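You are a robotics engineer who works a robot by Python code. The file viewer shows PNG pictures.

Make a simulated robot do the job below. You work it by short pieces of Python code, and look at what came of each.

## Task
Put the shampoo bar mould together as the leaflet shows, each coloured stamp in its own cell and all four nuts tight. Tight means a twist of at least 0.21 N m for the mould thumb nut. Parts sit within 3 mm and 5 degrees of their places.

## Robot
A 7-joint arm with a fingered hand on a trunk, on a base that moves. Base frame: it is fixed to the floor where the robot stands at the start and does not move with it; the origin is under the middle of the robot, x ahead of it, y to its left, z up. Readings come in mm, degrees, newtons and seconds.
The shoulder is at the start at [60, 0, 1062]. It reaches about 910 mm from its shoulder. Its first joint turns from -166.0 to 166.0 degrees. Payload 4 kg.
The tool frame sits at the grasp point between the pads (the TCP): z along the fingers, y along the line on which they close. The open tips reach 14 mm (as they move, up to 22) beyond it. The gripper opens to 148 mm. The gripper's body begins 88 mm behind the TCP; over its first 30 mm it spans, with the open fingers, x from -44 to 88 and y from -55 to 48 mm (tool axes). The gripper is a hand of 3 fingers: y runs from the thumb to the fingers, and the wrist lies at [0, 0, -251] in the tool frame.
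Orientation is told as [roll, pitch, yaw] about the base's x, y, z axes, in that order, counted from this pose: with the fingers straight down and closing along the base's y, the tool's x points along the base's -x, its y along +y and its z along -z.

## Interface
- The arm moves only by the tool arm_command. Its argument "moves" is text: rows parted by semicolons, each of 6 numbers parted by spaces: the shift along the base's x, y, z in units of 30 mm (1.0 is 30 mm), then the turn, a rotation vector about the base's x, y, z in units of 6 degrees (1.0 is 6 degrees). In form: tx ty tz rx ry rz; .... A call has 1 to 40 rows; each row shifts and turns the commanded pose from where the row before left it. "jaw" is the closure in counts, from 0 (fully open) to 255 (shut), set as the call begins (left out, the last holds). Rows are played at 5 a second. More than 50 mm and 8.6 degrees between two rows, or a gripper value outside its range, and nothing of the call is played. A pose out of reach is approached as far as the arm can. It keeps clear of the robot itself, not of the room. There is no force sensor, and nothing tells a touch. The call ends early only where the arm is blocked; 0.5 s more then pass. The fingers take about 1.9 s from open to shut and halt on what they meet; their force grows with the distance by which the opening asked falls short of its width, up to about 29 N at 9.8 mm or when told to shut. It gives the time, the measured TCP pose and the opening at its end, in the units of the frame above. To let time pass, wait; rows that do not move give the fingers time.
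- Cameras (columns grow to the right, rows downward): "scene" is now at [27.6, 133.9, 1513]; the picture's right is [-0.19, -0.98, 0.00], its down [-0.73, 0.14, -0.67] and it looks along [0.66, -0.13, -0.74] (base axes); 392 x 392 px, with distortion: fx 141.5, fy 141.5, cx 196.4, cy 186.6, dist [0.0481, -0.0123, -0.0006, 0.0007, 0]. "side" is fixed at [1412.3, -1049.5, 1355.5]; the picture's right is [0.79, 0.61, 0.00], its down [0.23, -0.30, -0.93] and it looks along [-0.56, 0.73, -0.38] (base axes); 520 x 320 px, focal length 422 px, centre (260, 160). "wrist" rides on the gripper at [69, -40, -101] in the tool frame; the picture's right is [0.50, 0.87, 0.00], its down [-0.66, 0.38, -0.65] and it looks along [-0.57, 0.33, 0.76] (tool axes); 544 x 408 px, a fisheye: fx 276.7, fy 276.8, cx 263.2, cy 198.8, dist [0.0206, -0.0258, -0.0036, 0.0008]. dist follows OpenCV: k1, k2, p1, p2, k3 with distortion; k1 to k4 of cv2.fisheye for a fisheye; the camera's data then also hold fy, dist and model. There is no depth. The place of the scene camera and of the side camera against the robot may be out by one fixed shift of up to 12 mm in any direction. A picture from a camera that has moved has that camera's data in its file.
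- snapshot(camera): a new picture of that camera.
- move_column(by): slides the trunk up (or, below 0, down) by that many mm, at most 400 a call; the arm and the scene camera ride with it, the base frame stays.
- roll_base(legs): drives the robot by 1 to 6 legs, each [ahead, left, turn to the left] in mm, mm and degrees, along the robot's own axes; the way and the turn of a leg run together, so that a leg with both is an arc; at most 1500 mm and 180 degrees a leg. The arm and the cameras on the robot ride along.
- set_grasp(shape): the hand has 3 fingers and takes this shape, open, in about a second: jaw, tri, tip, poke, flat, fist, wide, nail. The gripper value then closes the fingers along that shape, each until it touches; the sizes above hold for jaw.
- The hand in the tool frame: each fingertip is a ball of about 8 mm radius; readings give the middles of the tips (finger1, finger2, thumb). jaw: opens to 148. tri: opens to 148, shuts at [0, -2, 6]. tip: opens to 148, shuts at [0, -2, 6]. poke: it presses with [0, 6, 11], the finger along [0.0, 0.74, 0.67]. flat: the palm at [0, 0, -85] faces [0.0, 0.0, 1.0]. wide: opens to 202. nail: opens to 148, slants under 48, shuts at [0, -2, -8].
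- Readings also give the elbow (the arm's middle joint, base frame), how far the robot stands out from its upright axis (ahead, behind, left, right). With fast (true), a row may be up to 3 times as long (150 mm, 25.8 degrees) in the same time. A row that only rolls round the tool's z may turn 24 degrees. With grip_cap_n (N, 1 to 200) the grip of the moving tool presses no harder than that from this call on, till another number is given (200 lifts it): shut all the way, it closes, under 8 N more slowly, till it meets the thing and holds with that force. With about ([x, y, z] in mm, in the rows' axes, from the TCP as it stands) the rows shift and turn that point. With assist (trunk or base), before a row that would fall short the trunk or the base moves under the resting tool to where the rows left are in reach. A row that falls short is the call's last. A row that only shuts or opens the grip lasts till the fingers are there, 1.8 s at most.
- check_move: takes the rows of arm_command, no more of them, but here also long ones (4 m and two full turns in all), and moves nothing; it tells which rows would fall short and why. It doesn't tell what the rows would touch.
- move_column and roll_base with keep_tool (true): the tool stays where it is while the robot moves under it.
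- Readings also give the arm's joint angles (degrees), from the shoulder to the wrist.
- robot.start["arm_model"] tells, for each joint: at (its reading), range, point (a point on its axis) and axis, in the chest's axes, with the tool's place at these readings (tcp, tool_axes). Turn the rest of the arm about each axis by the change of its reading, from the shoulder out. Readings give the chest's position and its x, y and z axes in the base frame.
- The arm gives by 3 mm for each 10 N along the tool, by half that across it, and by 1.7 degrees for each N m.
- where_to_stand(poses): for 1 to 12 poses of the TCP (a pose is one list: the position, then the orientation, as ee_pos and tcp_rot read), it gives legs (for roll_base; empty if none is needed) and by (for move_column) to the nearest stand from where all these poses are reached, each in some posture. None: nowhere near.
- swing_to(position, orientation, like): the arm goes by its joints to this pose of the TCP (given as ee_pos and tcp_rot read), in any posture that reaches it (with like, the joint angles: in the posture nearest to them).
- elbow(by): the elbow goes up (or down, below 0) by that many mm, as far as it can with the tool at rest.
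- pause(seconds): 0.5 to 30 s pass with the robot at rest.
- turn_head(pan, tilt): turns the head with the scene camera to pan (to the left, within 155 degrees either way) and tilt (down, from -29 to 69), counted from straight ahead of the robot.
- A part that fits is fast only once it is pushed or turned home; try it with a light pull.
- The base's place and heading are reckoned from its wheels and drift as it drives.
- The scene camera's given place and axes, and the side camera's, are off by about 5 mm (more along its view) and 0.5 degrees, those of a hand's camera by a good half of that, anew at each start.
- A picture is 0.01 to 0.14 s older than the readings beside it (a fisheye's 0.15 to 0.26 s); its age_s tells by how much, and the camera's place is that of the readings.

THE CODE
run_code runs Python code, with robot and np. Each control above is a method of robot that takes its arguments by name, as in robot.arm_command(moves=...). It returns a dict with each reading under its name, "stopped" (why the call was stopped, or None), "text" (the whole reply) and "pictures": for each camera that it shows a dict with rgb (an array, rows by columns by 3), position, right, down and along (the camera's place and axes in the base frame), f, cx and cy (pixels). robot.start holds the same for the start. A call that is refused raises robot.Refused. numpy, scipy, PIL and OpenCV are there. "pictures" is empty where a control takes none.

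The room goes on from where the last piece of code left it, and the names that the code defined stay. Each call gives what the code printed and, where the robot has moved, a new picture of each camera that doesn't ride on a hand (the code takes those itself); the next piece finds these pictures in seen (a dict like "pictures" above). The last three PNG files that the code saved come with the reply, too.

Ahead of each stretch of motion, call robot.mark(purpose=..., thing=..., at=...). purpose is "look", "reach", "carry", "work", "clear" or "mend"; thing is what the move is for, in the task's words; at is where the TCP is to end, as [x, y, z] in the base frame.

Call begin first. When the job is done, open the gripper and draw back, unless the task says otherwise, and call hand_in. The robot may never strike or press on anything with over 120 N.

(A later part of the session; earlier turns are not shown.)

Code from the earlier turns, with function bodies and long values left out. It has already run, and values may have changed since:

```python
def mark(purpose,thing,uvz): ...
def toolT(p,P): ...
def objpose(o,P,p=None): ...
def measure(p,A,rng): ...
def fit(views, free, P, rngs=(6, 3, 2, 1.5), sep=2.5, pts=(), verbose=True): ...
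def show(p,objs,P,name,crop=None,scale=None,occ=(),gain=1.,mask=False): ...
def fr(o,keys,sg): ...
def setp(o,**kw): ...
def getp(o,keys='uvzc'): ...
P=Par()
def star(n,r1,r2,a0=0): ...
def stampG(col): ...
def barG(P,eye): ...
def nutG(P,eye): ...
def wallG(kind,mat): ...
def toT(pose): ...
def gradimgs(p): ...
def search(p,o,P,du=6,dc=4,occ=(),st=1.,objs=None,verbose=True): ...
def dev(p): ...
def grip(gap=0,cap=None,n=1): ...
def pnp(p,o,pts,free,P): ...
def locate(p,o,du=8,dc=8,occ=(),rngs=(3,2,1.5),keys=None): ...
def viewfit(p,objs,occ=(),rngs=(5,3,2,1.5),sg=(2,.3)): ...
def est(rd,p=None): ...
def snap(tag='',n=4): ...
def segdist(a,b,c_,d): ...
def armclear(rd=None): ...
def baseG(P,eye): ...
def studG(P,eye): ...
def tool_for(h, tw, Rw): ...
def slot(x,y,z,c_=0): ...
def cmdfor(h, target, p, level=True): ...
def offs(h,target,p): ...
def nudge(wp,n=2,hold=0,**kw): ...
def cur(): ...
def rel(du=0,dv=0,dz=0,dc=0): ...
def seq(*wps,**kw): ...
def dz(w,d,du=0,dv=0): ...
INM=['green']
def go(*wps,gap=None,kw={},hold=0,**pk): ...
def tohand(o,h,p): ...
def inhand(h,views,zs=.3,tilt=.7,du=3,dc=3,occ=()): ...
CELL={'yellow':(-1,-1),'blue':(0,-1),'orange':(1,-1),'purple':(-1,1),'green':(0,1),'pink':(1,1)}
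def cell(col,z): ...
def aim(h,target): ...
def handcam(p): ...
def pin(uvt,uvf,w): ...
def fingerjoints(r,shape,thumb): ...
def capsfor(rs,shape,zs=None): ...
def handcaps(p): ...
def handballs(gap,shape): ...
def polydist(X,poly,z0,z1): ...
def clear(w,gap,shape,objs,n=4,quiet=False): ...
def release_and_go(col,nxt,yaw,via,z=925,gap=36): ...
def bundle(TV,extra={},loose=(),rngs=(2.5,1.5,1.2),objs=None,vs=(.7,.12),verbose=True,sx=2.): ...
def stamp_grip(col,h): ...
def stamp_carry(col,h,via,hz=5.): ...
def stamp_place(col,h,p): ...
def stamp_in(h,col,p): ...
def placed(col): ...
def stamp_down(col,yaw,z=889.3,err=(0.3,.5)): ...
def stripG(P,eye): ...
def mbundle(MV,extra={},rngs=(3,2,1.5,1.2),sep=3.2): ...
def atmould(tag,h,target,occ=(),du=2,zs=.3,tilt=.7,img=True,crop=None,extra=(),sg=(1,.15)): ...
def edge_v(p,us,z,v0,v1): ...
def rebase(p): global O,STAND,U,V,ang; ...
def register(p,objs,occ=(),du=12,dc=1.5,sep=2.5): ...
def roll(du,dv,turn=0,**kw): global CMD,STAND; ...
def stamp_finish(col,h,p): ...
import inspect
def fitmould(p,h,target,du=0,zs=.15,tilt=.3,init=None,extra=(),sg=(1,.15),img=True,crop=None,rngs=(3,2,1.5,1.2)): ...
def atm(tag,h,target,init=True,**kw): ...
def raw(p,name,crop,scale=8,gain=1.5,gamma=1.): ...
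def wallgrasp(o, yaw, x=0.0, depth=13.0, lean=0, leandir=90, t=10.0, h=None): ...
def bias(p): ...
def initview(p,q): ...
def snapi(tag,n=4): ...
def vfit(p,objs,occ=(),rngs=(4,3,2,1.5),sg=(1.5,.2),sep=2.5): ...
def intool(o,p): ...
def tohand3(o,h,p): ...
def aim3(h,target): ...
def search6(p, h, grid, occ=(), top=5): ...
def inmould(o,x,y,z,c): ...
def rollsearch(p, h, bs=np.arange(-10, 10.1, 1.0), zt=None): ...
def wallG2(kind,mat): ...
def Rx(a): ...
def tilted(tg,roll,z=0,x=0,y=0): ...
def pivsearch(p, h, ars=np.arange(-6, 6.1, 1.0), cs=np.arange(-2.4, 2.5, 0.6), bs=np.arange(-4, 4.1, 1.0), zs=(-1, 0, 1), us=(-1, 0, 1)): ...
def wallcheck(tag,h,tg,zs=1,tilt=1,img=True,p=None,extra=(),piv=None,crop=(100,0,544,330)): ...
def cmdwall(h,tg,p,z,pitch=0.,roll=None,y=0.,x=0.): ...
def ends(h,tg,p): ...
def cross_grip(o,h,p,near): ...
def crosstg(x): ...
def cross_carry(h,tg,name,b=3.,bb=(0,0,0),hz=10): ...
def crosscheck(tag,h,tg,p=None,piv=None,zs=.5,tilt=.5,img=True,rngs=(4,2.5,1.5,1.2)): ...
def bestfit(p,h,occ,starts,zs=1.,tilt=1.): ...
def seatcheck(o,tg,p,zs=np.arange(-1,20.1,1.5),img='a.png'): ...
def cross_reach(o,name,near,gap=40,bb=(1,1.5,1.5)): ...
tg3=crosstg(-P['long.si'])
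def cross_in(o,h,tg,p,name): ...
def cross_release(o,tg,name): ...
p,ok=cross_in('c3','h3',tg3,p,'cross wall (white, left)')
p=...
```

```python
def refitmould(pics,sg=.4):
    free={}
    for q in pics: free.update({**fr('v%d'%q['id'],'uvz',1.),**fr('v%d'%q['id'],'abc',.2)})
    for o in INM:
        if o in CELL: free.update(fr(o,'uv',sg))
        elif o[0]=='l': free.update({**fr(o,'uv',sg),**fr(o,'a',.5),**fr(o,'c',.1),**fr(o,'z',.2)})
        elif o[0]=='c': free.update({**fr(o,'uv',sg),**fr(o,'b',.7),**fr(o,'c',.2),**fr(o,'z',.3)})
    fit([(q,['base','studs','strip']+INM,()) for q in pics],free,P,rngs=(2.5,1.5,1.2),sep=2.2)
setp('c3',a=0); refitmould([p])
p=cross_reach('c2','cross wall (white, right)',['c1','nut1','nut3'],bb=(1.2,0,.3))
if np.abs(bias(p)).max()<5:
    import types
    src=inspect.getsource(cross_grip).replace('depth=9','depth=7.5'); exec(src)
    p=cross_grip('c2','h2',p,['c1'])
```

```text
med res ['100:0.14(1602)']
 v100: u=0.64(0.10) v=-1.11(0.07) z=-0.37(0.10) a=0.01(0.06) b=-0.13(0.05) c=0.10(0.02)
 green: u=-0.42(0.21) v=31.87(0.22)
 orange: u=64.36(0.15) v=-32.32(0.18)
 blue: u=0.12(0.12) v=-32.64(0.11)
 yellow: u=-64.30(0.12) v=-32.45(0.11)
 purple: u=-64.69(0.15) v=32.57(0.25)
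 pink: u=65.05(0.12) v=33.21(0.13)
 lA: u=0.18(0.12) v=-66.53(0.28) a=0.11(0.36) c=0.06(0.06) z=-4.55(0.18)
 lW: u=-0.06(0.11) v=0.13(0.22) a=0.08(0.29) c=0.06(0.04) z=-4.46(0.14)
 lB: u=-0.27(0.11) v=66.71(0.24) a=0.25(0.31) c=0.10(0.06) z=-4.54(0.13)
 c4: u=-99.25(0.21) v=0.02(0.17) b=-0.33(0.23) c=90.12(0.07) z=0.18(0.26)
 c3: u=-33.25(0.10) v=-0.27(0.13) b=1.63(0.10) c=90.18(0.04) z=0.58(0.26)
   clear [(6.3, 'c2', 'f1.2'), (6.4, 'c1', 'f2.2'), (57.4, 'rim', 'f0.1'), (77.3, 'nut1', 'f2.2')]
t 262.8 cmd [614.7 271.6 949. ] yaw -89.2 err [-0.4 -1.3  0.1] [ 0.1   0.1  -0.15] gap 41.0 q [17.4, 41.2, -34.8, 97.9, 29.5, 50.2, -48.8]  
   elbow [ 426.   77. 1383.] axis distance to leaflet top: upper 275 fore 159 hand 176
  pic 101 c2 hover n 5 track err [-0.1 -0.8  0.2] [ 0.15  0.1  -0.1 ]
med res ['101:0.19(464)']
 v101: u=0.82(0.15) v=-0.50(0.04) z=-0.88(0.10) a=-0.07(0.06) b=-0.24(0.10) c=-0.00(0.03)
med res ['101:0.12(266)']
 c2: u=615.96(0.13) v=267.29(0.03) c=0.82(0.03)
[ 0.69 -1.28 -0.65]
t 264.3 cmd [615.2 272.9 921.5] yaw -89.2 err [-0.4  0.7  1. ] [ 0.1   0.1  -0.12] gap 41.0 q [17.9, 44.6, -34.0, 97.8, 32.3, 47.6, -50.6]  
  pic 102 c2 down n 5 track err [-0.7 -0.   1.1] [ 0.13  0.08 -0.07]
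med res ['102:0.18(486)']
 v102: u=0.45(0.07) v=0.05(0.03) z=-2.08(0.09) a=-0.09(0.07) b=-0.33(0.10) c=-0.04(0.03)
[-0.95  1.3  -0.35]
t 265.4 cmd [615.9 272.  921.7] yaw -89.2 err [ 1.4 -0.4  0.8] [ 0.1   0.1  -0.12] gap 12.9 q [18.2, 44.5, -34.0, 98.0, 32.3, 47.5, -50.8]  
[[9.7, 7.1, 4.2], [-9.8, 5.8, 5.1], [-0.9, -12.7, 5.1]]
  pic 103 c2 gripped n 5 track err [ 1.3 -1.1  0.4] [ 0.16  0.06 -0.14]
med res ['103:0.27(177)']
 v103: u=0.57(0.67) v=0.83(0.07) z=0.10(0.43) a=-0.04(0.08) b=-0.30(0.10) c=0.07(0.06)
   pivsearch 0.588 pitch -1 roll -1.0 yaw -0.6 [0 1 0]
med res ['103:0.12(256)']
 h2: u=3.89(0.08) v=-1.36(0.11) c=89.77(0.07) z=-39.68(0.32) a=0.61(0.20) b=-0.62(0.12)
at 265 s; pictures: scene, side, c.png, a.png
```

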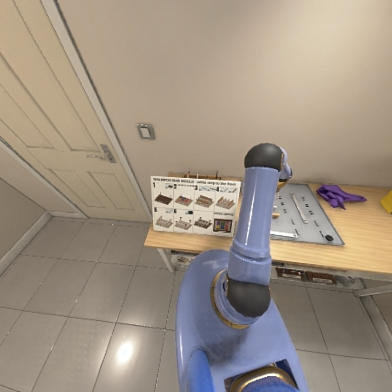

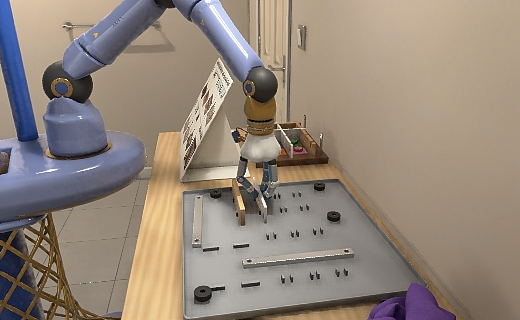

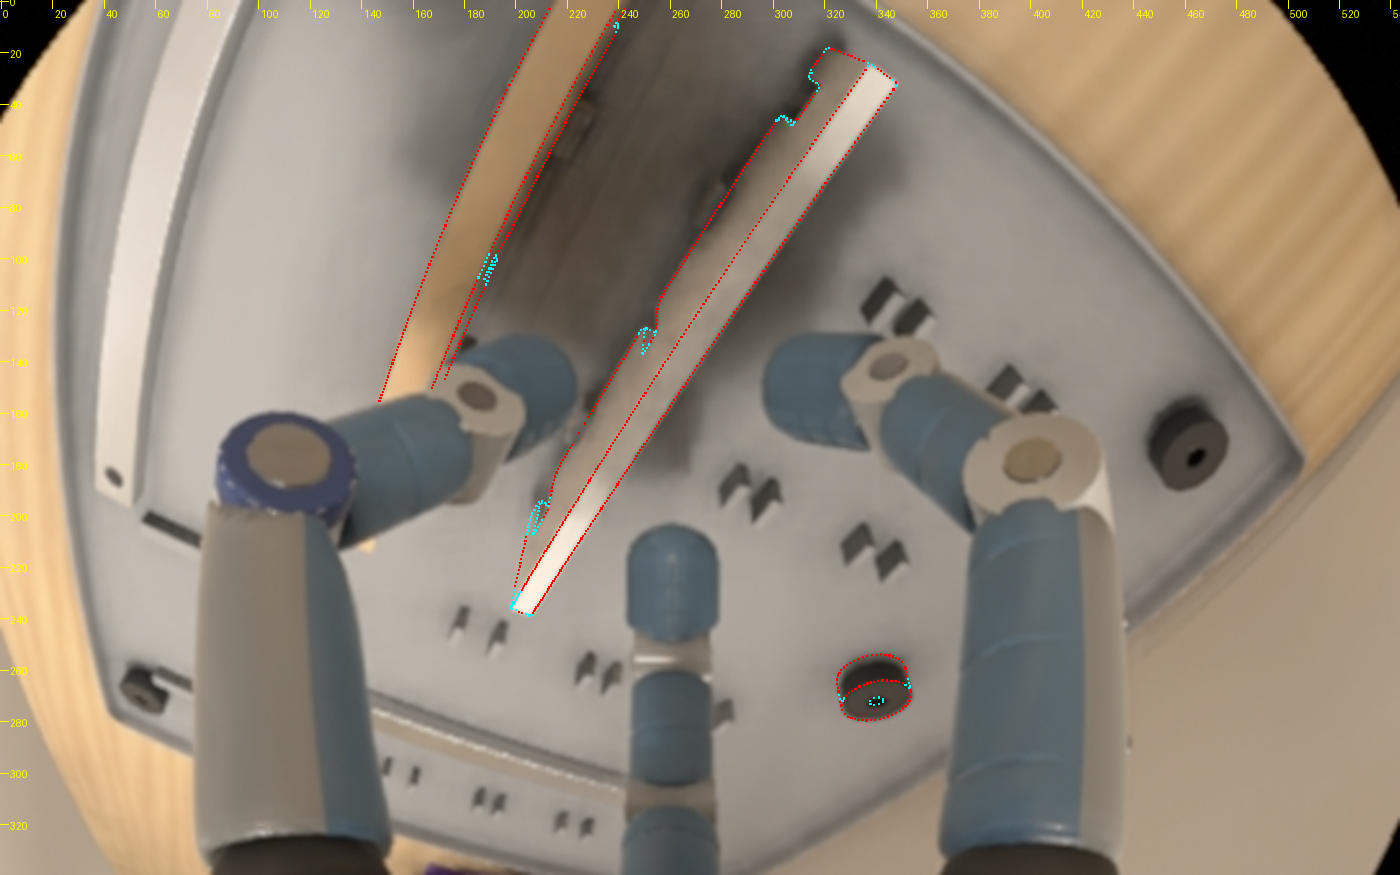

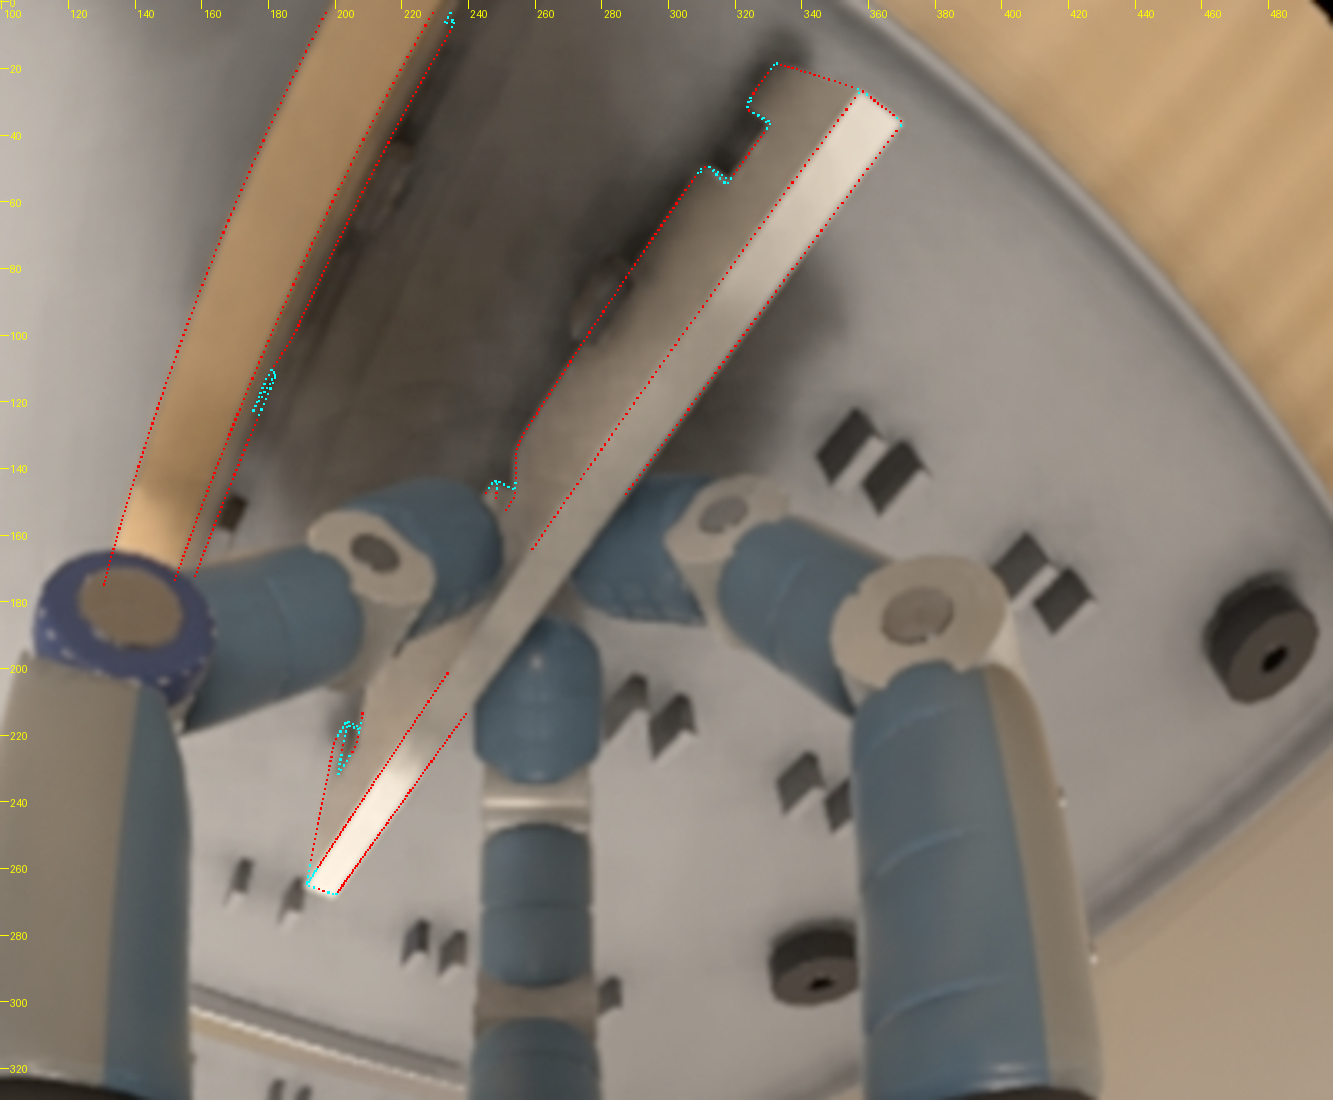

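```python
tg2=crosstg(P['long.si'])
p=cross_carry('h2',tg2,'cross wall (white, right)',b=3.5,bb=(-.4,-.7,-1.5),hz=6)
p,d,e=crosscheck('','h2',tg2,p=p,piv=dict(ars=np.arange(-4,4.1,1),bs=np.arange(-2,8.1,1),us=(-2,-1,0,1,2),zs=(-3,-2,-1,0,1)),zs=1,tilt=1)
```

```text
[283.7 405.1 986.9] 0.1
   clear [(6.3, 'lW', 'f2.2'), (26.2, 'lB', 'f1.2'), (29.2, 'lA', 'f0.2'), (33.9, 'green', 'f1.2')]
every row is in reach
fingertips at the last pose, as now bent (base frame): [[706.0, -18.0, 954.0], [720.0, -4.0, 954.0], [727.0, -24.0, 955.0]]
t 271.0 cmd [283.7 405.1 986.9] yaw 0.1 err [ 0.7 -2.3  0.1] [-0.1  -0.1  -0.02] gap 13.8 q [-5.1, 50.1, -16.1, 65.8, 9.6, 66.4, -82.7]  
   elbow [ 308.   95. 1338.] axis distance to leaflet top: upper 233 fore 141 hand 175
[[6.3, 4.9, 1.6], [-5.7, 4.9, 3.0], [-0.1, -11.8, 5.5]]
  pic 104 cross wall (white, right) hover n 5 track err [ 0.2 -2.7  0.4] [-0.11 -0.06 -0.04]
   pivsearch 0.574 pitch -1.0 roll 4.0 yaw 0.0 [0 0 0]
med res ['104:0.19(1074)']
 v104: u=0.89(0.09) v=-0.05(0.06) z=-0.55(0.06) a=-0.09(0.04) b=-0.18(0.05) c=0.15(0.02)
med res ['104:0.11(257)']
 h2: u=1.39(0.10) v=-1.33(0.14) c=89.86(0.08) z=-39.01(0.43) a=0.63(0.29) b=3.96(0.12)
   along,across,up [-2.16 -1.33 48.43] roll,pitch,yaw [ 0.22 -0.42  0.21] ends [[-2.2, -1.6, 47.9], [-2.2, -1.1, 48.9]] [[6.3, 4.9, 1.6], [-5.7, 4.9, 3.0], [-0.1, -11.8, 5.5]]
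at 271 s; pictures: scene, side, a.png, b.png
```

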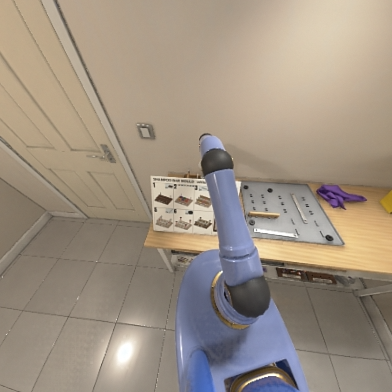

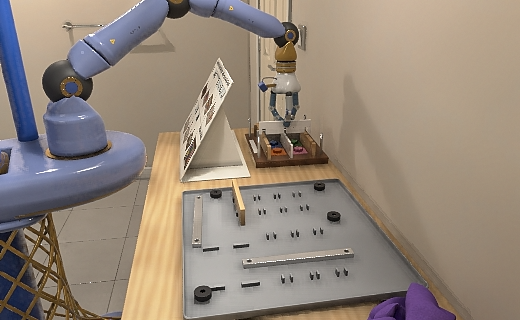

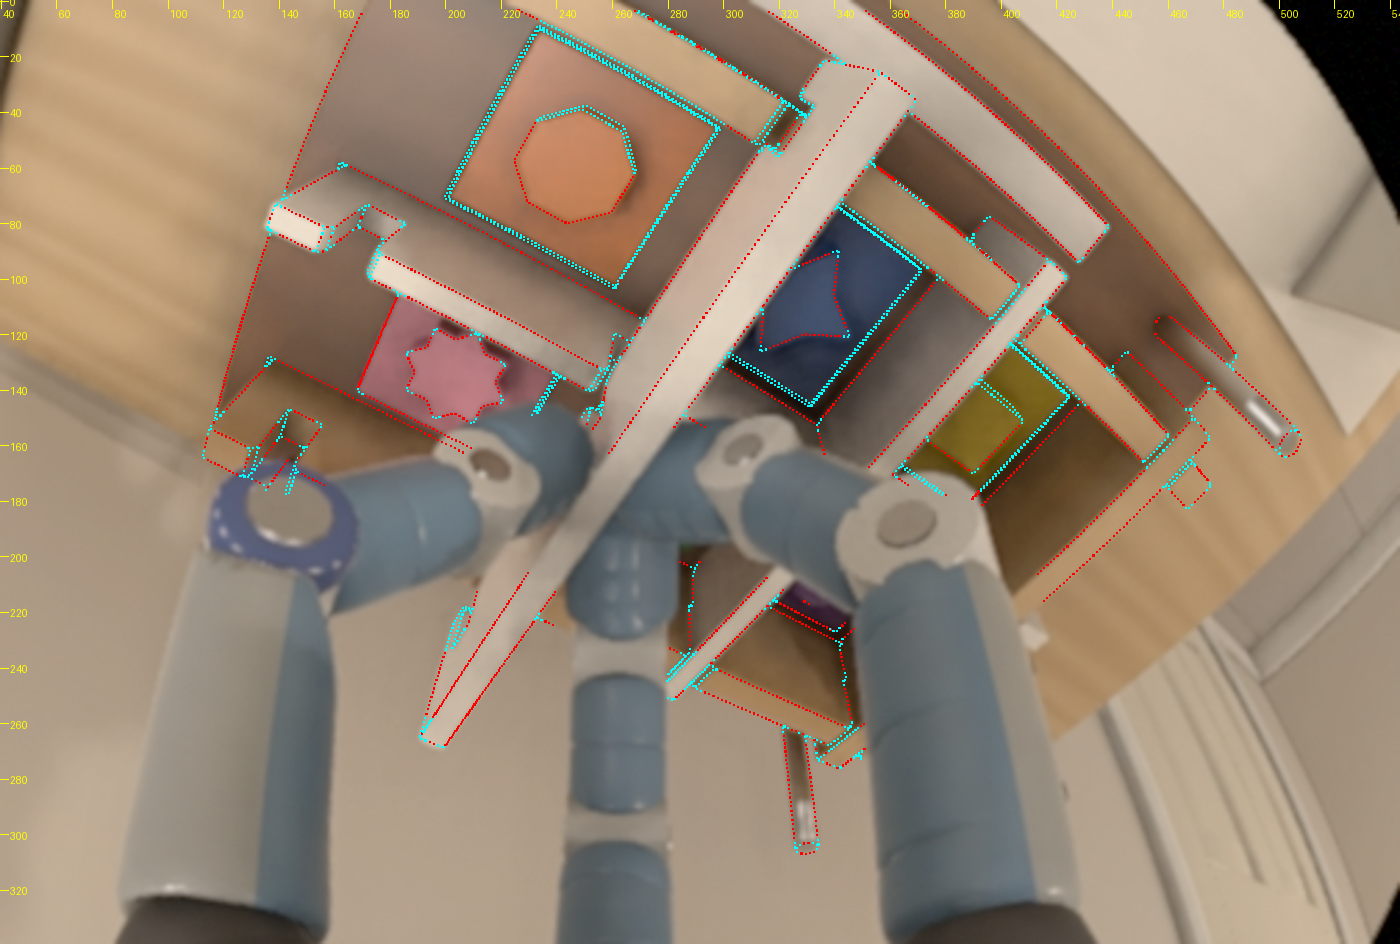

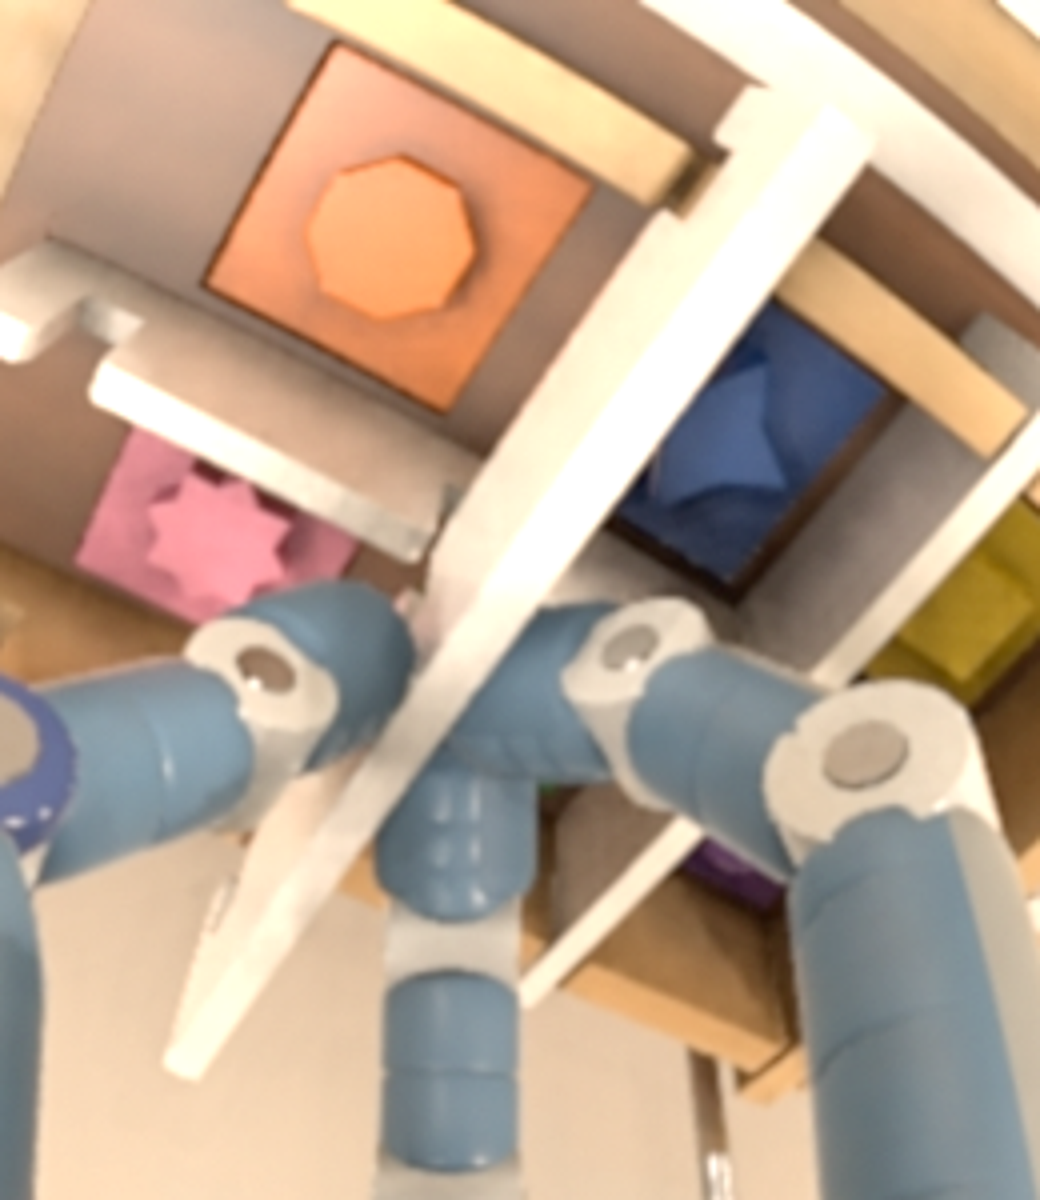

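```python
def cross_in(o,h,tg,p,name):
    to,Ro=objpose(h,P,p); d=tg[1].T@(to-tg[0])
    w=cmdwall(h,tg,p,25.,roll=0.,x=.3*d[0],y=.3*d[1]); go(dz(w,16),w,vmax=8,acc=4,vend=3.5,blend=3,hold=2)
    p,d,e=crosscheck(o+' hover 2',h,tg,zs=.3,tilt=.4,img=False)
    if np.abs(ends(h,tg,p)[:,:2]).max()>2: 
        show(p,['base','studs','strip',h]+INM,P,'a.png',crop=(40,0,544,340),gain=1.5); return p,False
    zt=max(955.4-(toolT(p,P)[0][2]-d[2]),17.); a=cmdfor(h,tilted(tg,0,zt,x=.3*d[0],y=.3*d[1]),p); s=d[2]-zt
    r=seq(dz(a,s*.85),dz(a,s*.55),dz(a,s*.25),a,a,a)
    p,d,e=crosscheck(o+' in',h,tg,zs=.4,tilt=.5); print('aimed z',zt)
    return p,np.abs(ends(h,tg,p)[:,:2]).max()<1.1 and d[2]<zt+1.8
p,ok=cross_in('c2','h2',tg2,p,''); print(ok)
if ok: p=cross_release('c2',tg2,'cross wall (white, right)')
```

```text
t 272.5 cmd [282.7 406.9 963.5] yaw -0.1 err [ 1.4 -1.   0.6] [-0.28  0.22  0.19] gap 13.9 q [-4.6, 52.8, -15.5, 65.0, 9.8, 65.0, -82.6]  
  pic 105 c2 hover 2 n 5 track err [ 1.2 -1.3  0.4] [-0.29  0.15  0.14]
med res ['105:0.20(1141)']
 v105: u=0.26(0.06) v=-0.18(0.03) z=-0.01(0.04) a=-0.00(0.03) b=-0.22(0.04) c=0.21(0.02)
med res ['105:0.11(252)']
 h2: u=1.61(0.07) v=-1.58(0.14) c=90.18(0.07) z=-38.90(0.24) a=0.38(0.24) b=3.86(0.09)
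   along,across,up [ 0.37 -0.93 25.67] roll,pitch,yaw [0.07 0.33 0.56] ends [[0.4, -1.6, 26.1], [0.4, -0.3, 25.3]] [[6.3, 4.9, 1.6], [-5.7, 4.9, 3.0], [-0.1, -11.8, 5.5]]
t 273.8 cmd [282.  406.7 955. ] yaw -0.6 err [ 1.4 -0.7 -1.3] [-0.38  0.12  0.15] gap 13.9 q [-4.6, 53.7, -15.4, 65.0, 10.0, 64.2, -82.1]  
  pic 106 c2 in n 5 track err [ 0.7 -1.  -0.4] [-0.34  0.13  0.17]
med res ['106:0.20(1233)']
 v106: u=0.76(0.05) v=0.43(0.03) z=-0.01(0.04) a=0.01(0.03) b=-0.20(0.03) c=0.24(0.02)
med res ['106:0.08(241)']
 h2: u=1.59(0.08) v=-2.25(0.13) c=90.11(0.08) z=-38.76(0.29) a=-0.33(0.25) b=3.90(0.09)
   along,across,up [ 0.31 -0.22 16.54] roll,pitch,yaw [ 0.11  1.08 -0.04] ends [[0.3, -0.2, 17.8], [0.3, -0.3, 15.3]] [[6.3, 4.9, 1.6], [-5.7, 4.9, 3.0], [-0.1, -11.8, 5.5]]
aimed z 17.19429997786858
True
t 275.4 cmd [282.  406.7 955. ] yaw -0.6 err [ 1.4 -0.7 -0.8] [-0.18  0.02  0.25] gap 29.9 q [-4.6, 53.6, -15.4, 65.0, 10.0, 64.2, -82.1]  
   tips [[18.9, 11.5, 5.8], [-20.1, 11.5, 5.8], [0.3, -23.5, 5.7]]
  pic 107 c2 released n 5 track err [ 0.7 -0.9  0.3] [-0.23  0.1   0.21]
[(0.62, -1.0), (0.67, 0.5), (0.7, 2.0), (0.69, 3.5), (0.66, 5.0), (0.59, 6.5), (0.51, 8.0), (0.41, 9.5), (0.34, 11.0), (0.29, 12.5), (0.27, 14.0), (0.25, 15.5), (0.24, 17.0), (0.26, 18.5), (0.3, 20.0)]
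med res ['107:0.21(1510)']
 v107: u=0.81(0.04) v=0.29(0.03) z=-0.47(0.04) a=-0.05(0.03) b=-0.21(0.03) c=0.20(0.01)
med res ['107:0.07(269)']
 c2: u=31.89(0.08) v=0.21(0.14) z=0.97(0.43) a=0.16(0.34) b=-0.16(0.11) c=90.28(0.08)
at 275 s; pictures: scene, side, a.png, b.png, c.png
```

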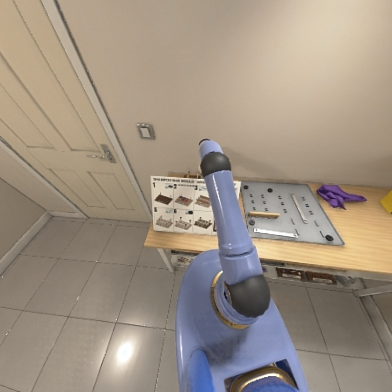

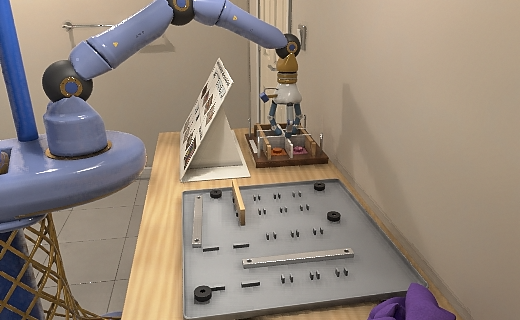

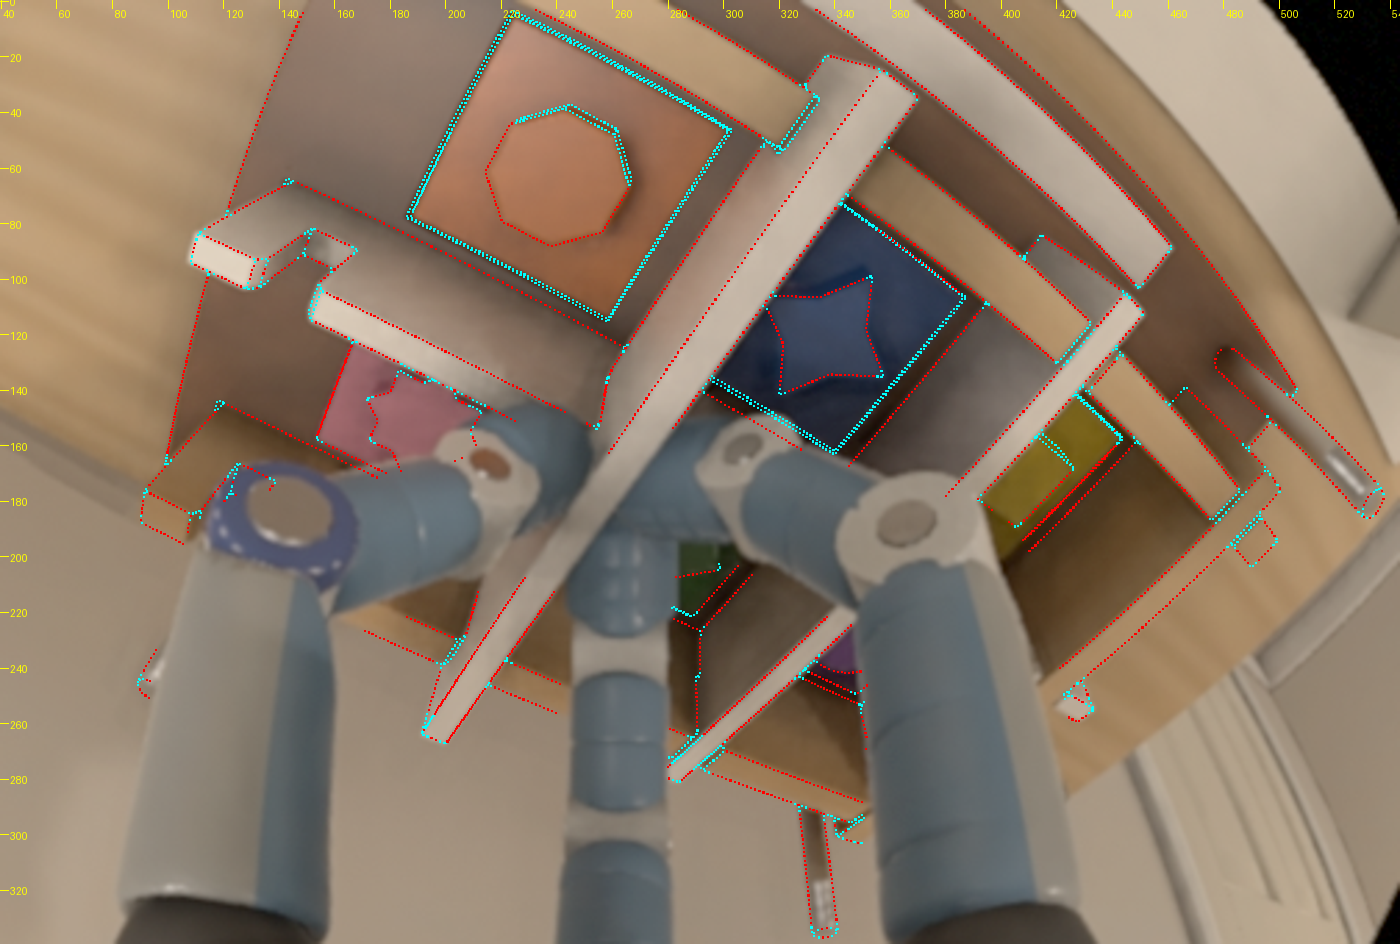

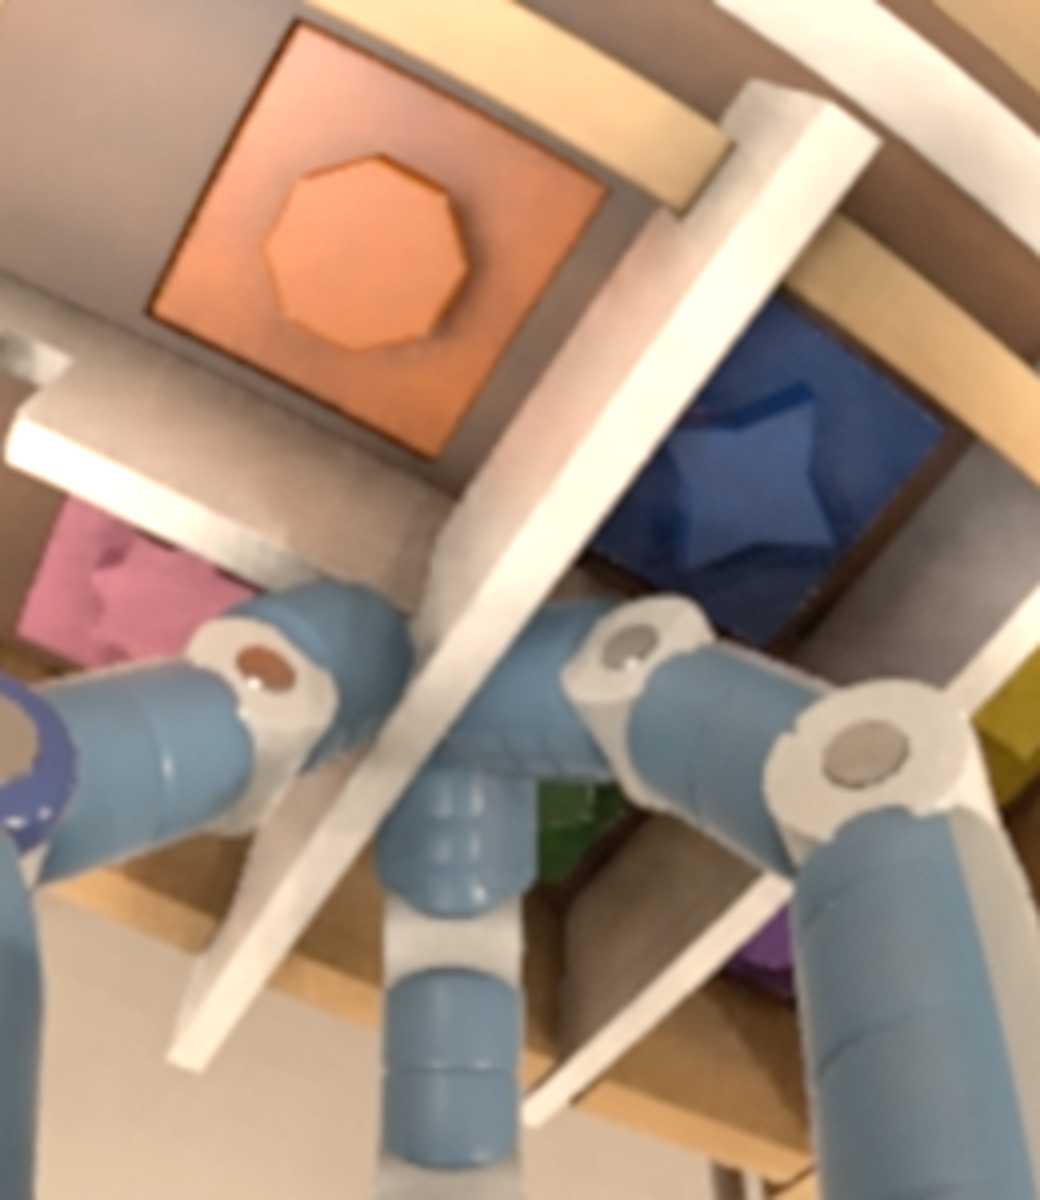

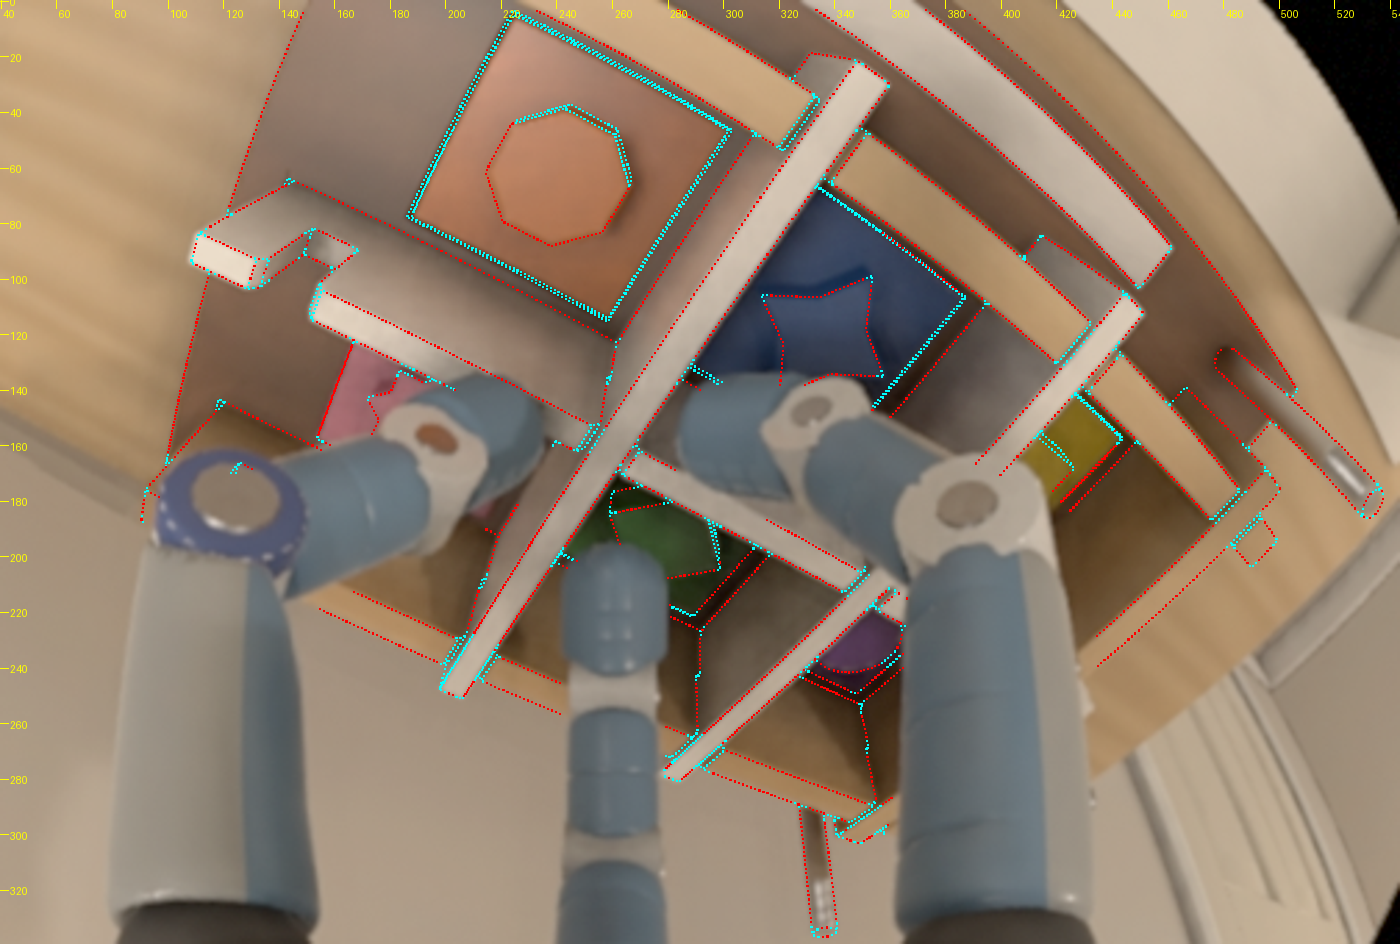

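```python
setp('c2',a=0); refitmould([p]); 
exec(src.replace('depth=7.5','depth=8.5'))
p=cross_reach('c1','cross wall (wood, right end)',['barA','nut1','nut3','nut2'],gap=44,bb=(.8,-.8,-.5))
if np.abs(bias(p)).max()<5: p=cross_grip('c1','h1',p,['barA','nut1','nut3'])
```

```text
med res ['107:0.13(1807)']
 v107: u=0.75(0.09) v=0.17(0.08) z=-0.44(0.08) a=-0.02(0.05) b=-0.19(0.05) c=0.16(0.03)
 green: u=-0.50(0.20) v=31.71(0.23)
 orange: u=64.47(0.12) v=-32.36(0.11)
 blue: u=-0.26(0.12) v=-32.51(0.09)
 yellow: u=-64.53(0.18) v=-32.45(0.40)
 purple: u=-64.72(0.22) v=32.54(0.22)
 pink: u=64.88(0.12) v=33.20(0.21)
 lA: u=0.04(0.13) v=-66.59(0.28) a=0.18(0.36) c=0.03(0.04) z=-4.68(0.15)
 lW: u=0.05(0.11) v=-0.08(0.21) a=-0.05(0.27) c=0.03(0.05) z=-4.39(0.15)
 lB: u=0.03(0.15) v=66.52(0.25) a=0.35(0.32) c=0.14(0.07) z=-4.53(0.15)
 c4: u=-99.38(0.26) v=-0.09(0.16) b=-0.20(0.34) c=90.04(0.12) z=0.36(0.22)
 c3: u=-33.12(0.16) v=-0.40(0.10) b=1.41(0.17) c=90.15(0.06) z=0.79(0.24)
 c2: u=31.81(0.09) v=0.07(0.12) b=-0.13(0.11) c=90.29(0.04) z=1.04(0.23)
   clear [(5.9, 'c1', 'f0.2'), (50.6, 'nut1', 'f2.2'), (53.1, 'barA', 'f2.2'), (56.9, 'rim', 'f0.1')]
t 280.1 cmd [615.9 223.  949.8] yaw -89.1 err [ 1.  -0.6  0.6] [0.29 0.31 0.34] gap 45.0 q [16.7, 36.3, -37.3, 107.7, 30.4, 46.2, -54.7]  
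   elbow [ 425.   53. 1403.] axis distance to leaflet top: upper 301 fore 172 hand 175
  pic 108 c1 hover n 5 track err [ 1.7 -0.8  0.9] [0.22 0.3  0.31]
med res ['108:0.22(565)']
 v108: u=1.44(0.11) v=0.91(0.04) z=0.12(0.08) a=-0.21(0.04) b=0.30(0.08) c=0.21(0.03)
med res ['108:0.24(272)']
 c1: u=616.94(0.10) v=217.19(0.03) c=0.86(0.04)
[3.12 0.11 1.  ]
t 281.5 cmd [613.7 222.1 918.8] yaw -89.1 err [ 0.6 -0.6 -0. ] [0.19 0.3  0.33] gap 45.0 q [18.6, 39.3, -34.4, 108.9, 33.0, 41.9, -56.6]  
  pic 109 c1 down n 5 track err [ 1.5 -1.   0.3] [0.24 0.29 0.3 ]
med res ['109:0.18(589)']
 v109: u=0.95(0.06) v=0.21(0.05) z=0.25(0.13) a=-0.10(0.08) b=0.39(0.06) c=0.27(0.02)
[-0.69 -0.91 -0.47]
t 283.2 cmd [614.2 222.8 919.2] yaw -89.1 err [ 1.6 -1.4 -0.2] [0.19 0.3  0.33] gap 15.6 q [18.7, 39.4, -34.4, 108.7, 33.0, 42.0, -56.7]  
[[7.2, 6.5, 2.8], [-5.8, 6.0, 3.2], [0.6, -14.8, 4.9]]
  pic 110 c1 gripped n 5 track err [ 1.8 -1.5 -0.1] [0.24 0.27 0.33]
med res ['110:0.13(337)']
 v110: u=-0.11(0.12) v=0.22(0.09) z=0.14(0.27) a=-0.14(0.09) b=0.38(0.08) c=0.21(0.04)
   pivsearch 0.527 pitch 0 roll 2.0 yaw 0.0 [0 0 0]
med res ['110:0.18(280)']
 h1: u=3.42(0.08) v=0.61(0.11) c=89.42(0.06) z=-37.03(0.29) a=0.45(0.19) b=1.43(0.12)
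at 283 s; pictures: scene, side, c.png, a.png
```

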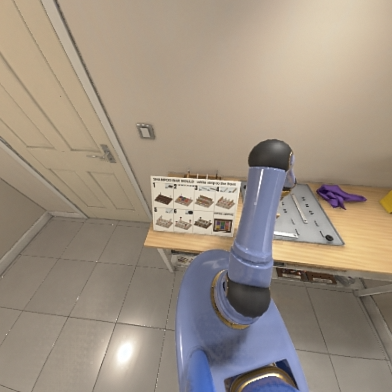

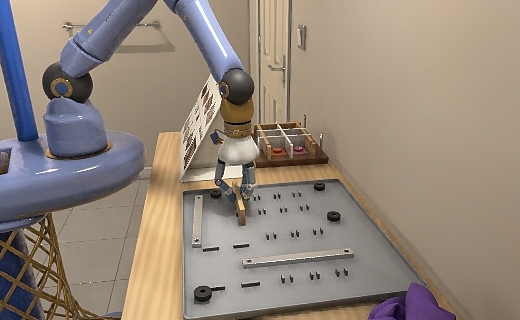

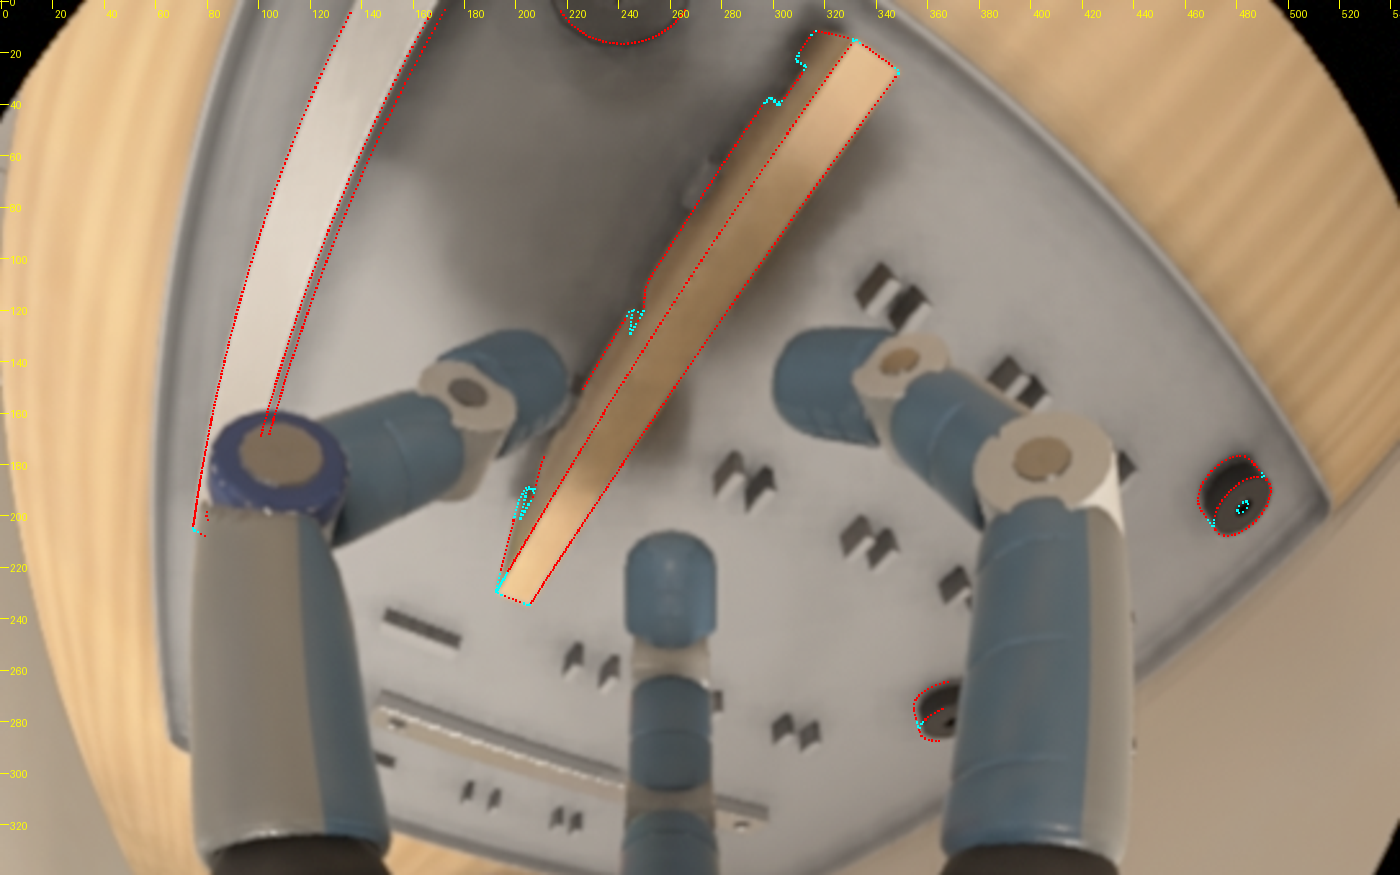

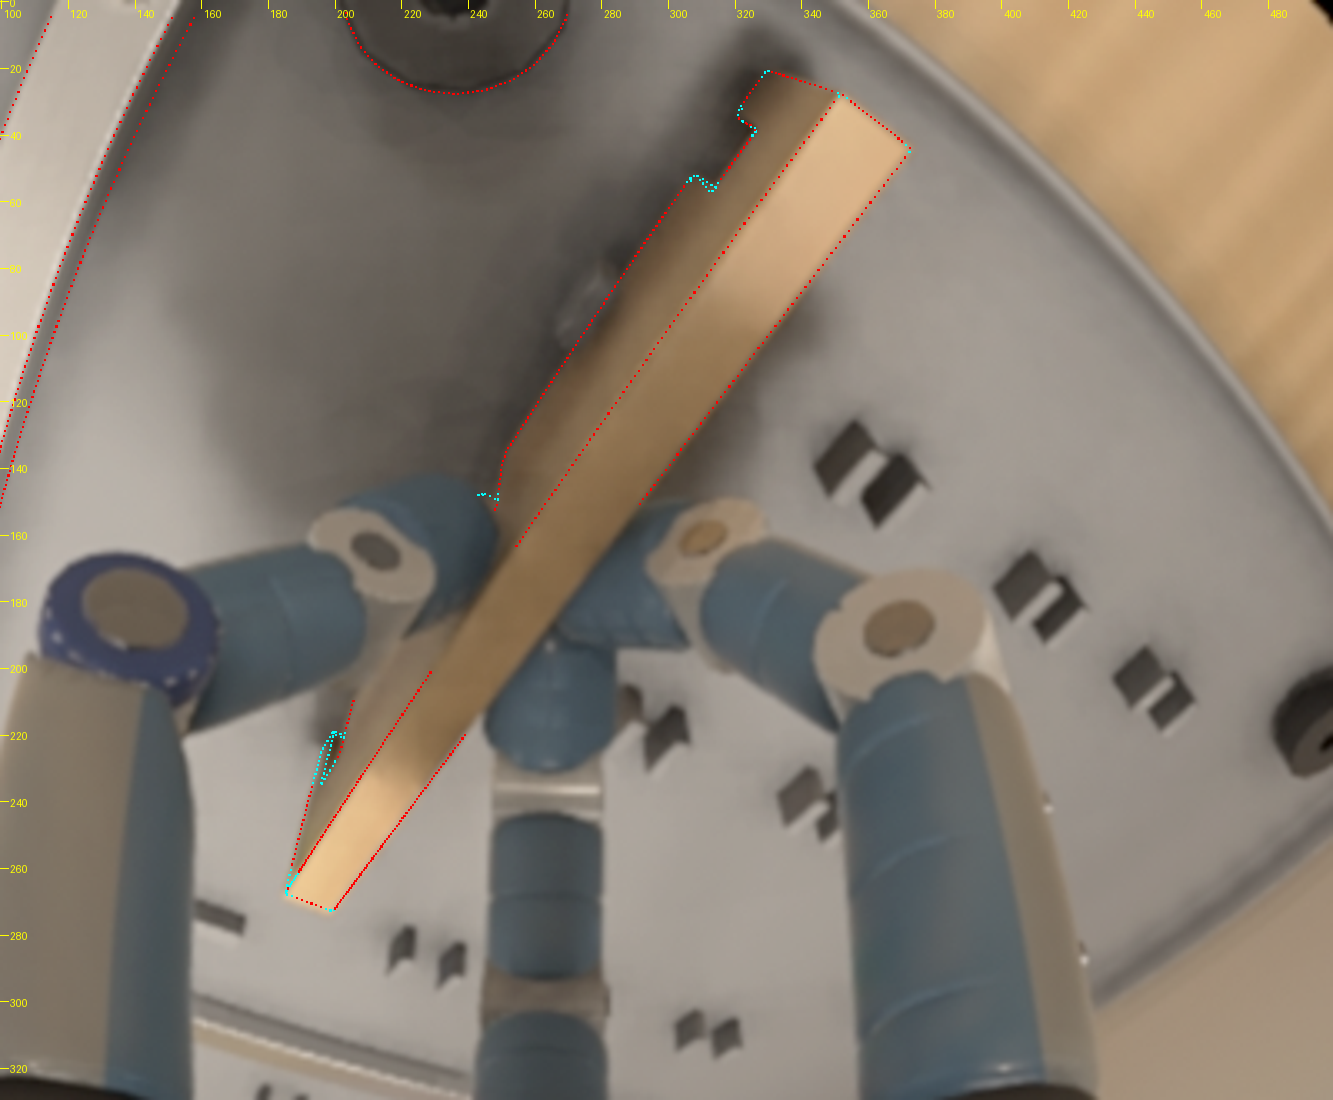

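```python
tg1=crosstg(P['long.so'])
p=cross_carry('h1',tg1,'cross wall (wood, right end)',b=3.7,bb=(.7,-1.5,-.5),hz=7)
p,d,e=crosscheck('','h1',tg1,p=p,piv=dict(ars=np.arange(-4,4.1,1),bs=np.arange(-2,6.1,1),us=(-2,-1,0,1,2),zs=(-2,-1,0,1)),zs=.7,tilt=1)
```

```text
[348.5 403.7 984.2] 0.4
   clear [(2.8, 'lW', 'f2.2'), (24.8, 'lB', 'f1.2'), (26.2, 'lA', 'f0.2'), (30.6, 'orange', 'f0.2')]
every row is in reach
fingertips at the last pose, as now bent (base frame): [[756.0, -61.0, 953.0], [765.0, -52.0, 953.0], [776.0, -70.0, 952.0]]
t 288.5 cmd [348.5 403.7 984.2] yaw 0.4 err [-0.9 -1.4  1.1] [-0.    0.   -0.07] gap 15.3 q [-0.1, 48.2, -17.2, 70.4, 10.1, 63.3, -89.7]  
   elbow [ 336.   99. 1348.] axis distance to leaflet top: upper 239 fore 144 hand 175
[[7.3, 6.3, 2.4], [-6.5, 5.4, 1.8], [0.4, -15.1, 5.1]]
  pic 111 cross wall (wood, right end) hover n 5 track err [-0.  -0.4  1. ] [ 0.02  0.04 -0.06]
   pivsearch 0.491 pitch 0.0 roll 2.0 yaw 1.2 [ 0  0 -1]
med res ['111:0.14(1064)']
 v111: u=1.03(0.06) v=-0.63(0.07) z=-0.45(0.09) a=0.02(0.04) b=-0.26(0.04) c=0.10(0.02)
med res ['111:0.14(251)']
 h1: u=2.37(0.08) v=0.46(0.15) c=90.42(0.07) z=-37.66(0.37) a=0.79(0.27) b=3.82(0.11)
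   along,across,up [ 0.36 -0.65 47.88] roll,pitch,yaw [-0.1  -0.83  1.06] ends [[0.4, -1.9, 46.9], [0.3, 0.6, 48.8]] [[7.3, 6.3, 2.4], [-6.5, 5.4, 1.8], [0.4, -15.1, 5.1]]
at 289 s; pictures: scene, side, a.png, b.png
```

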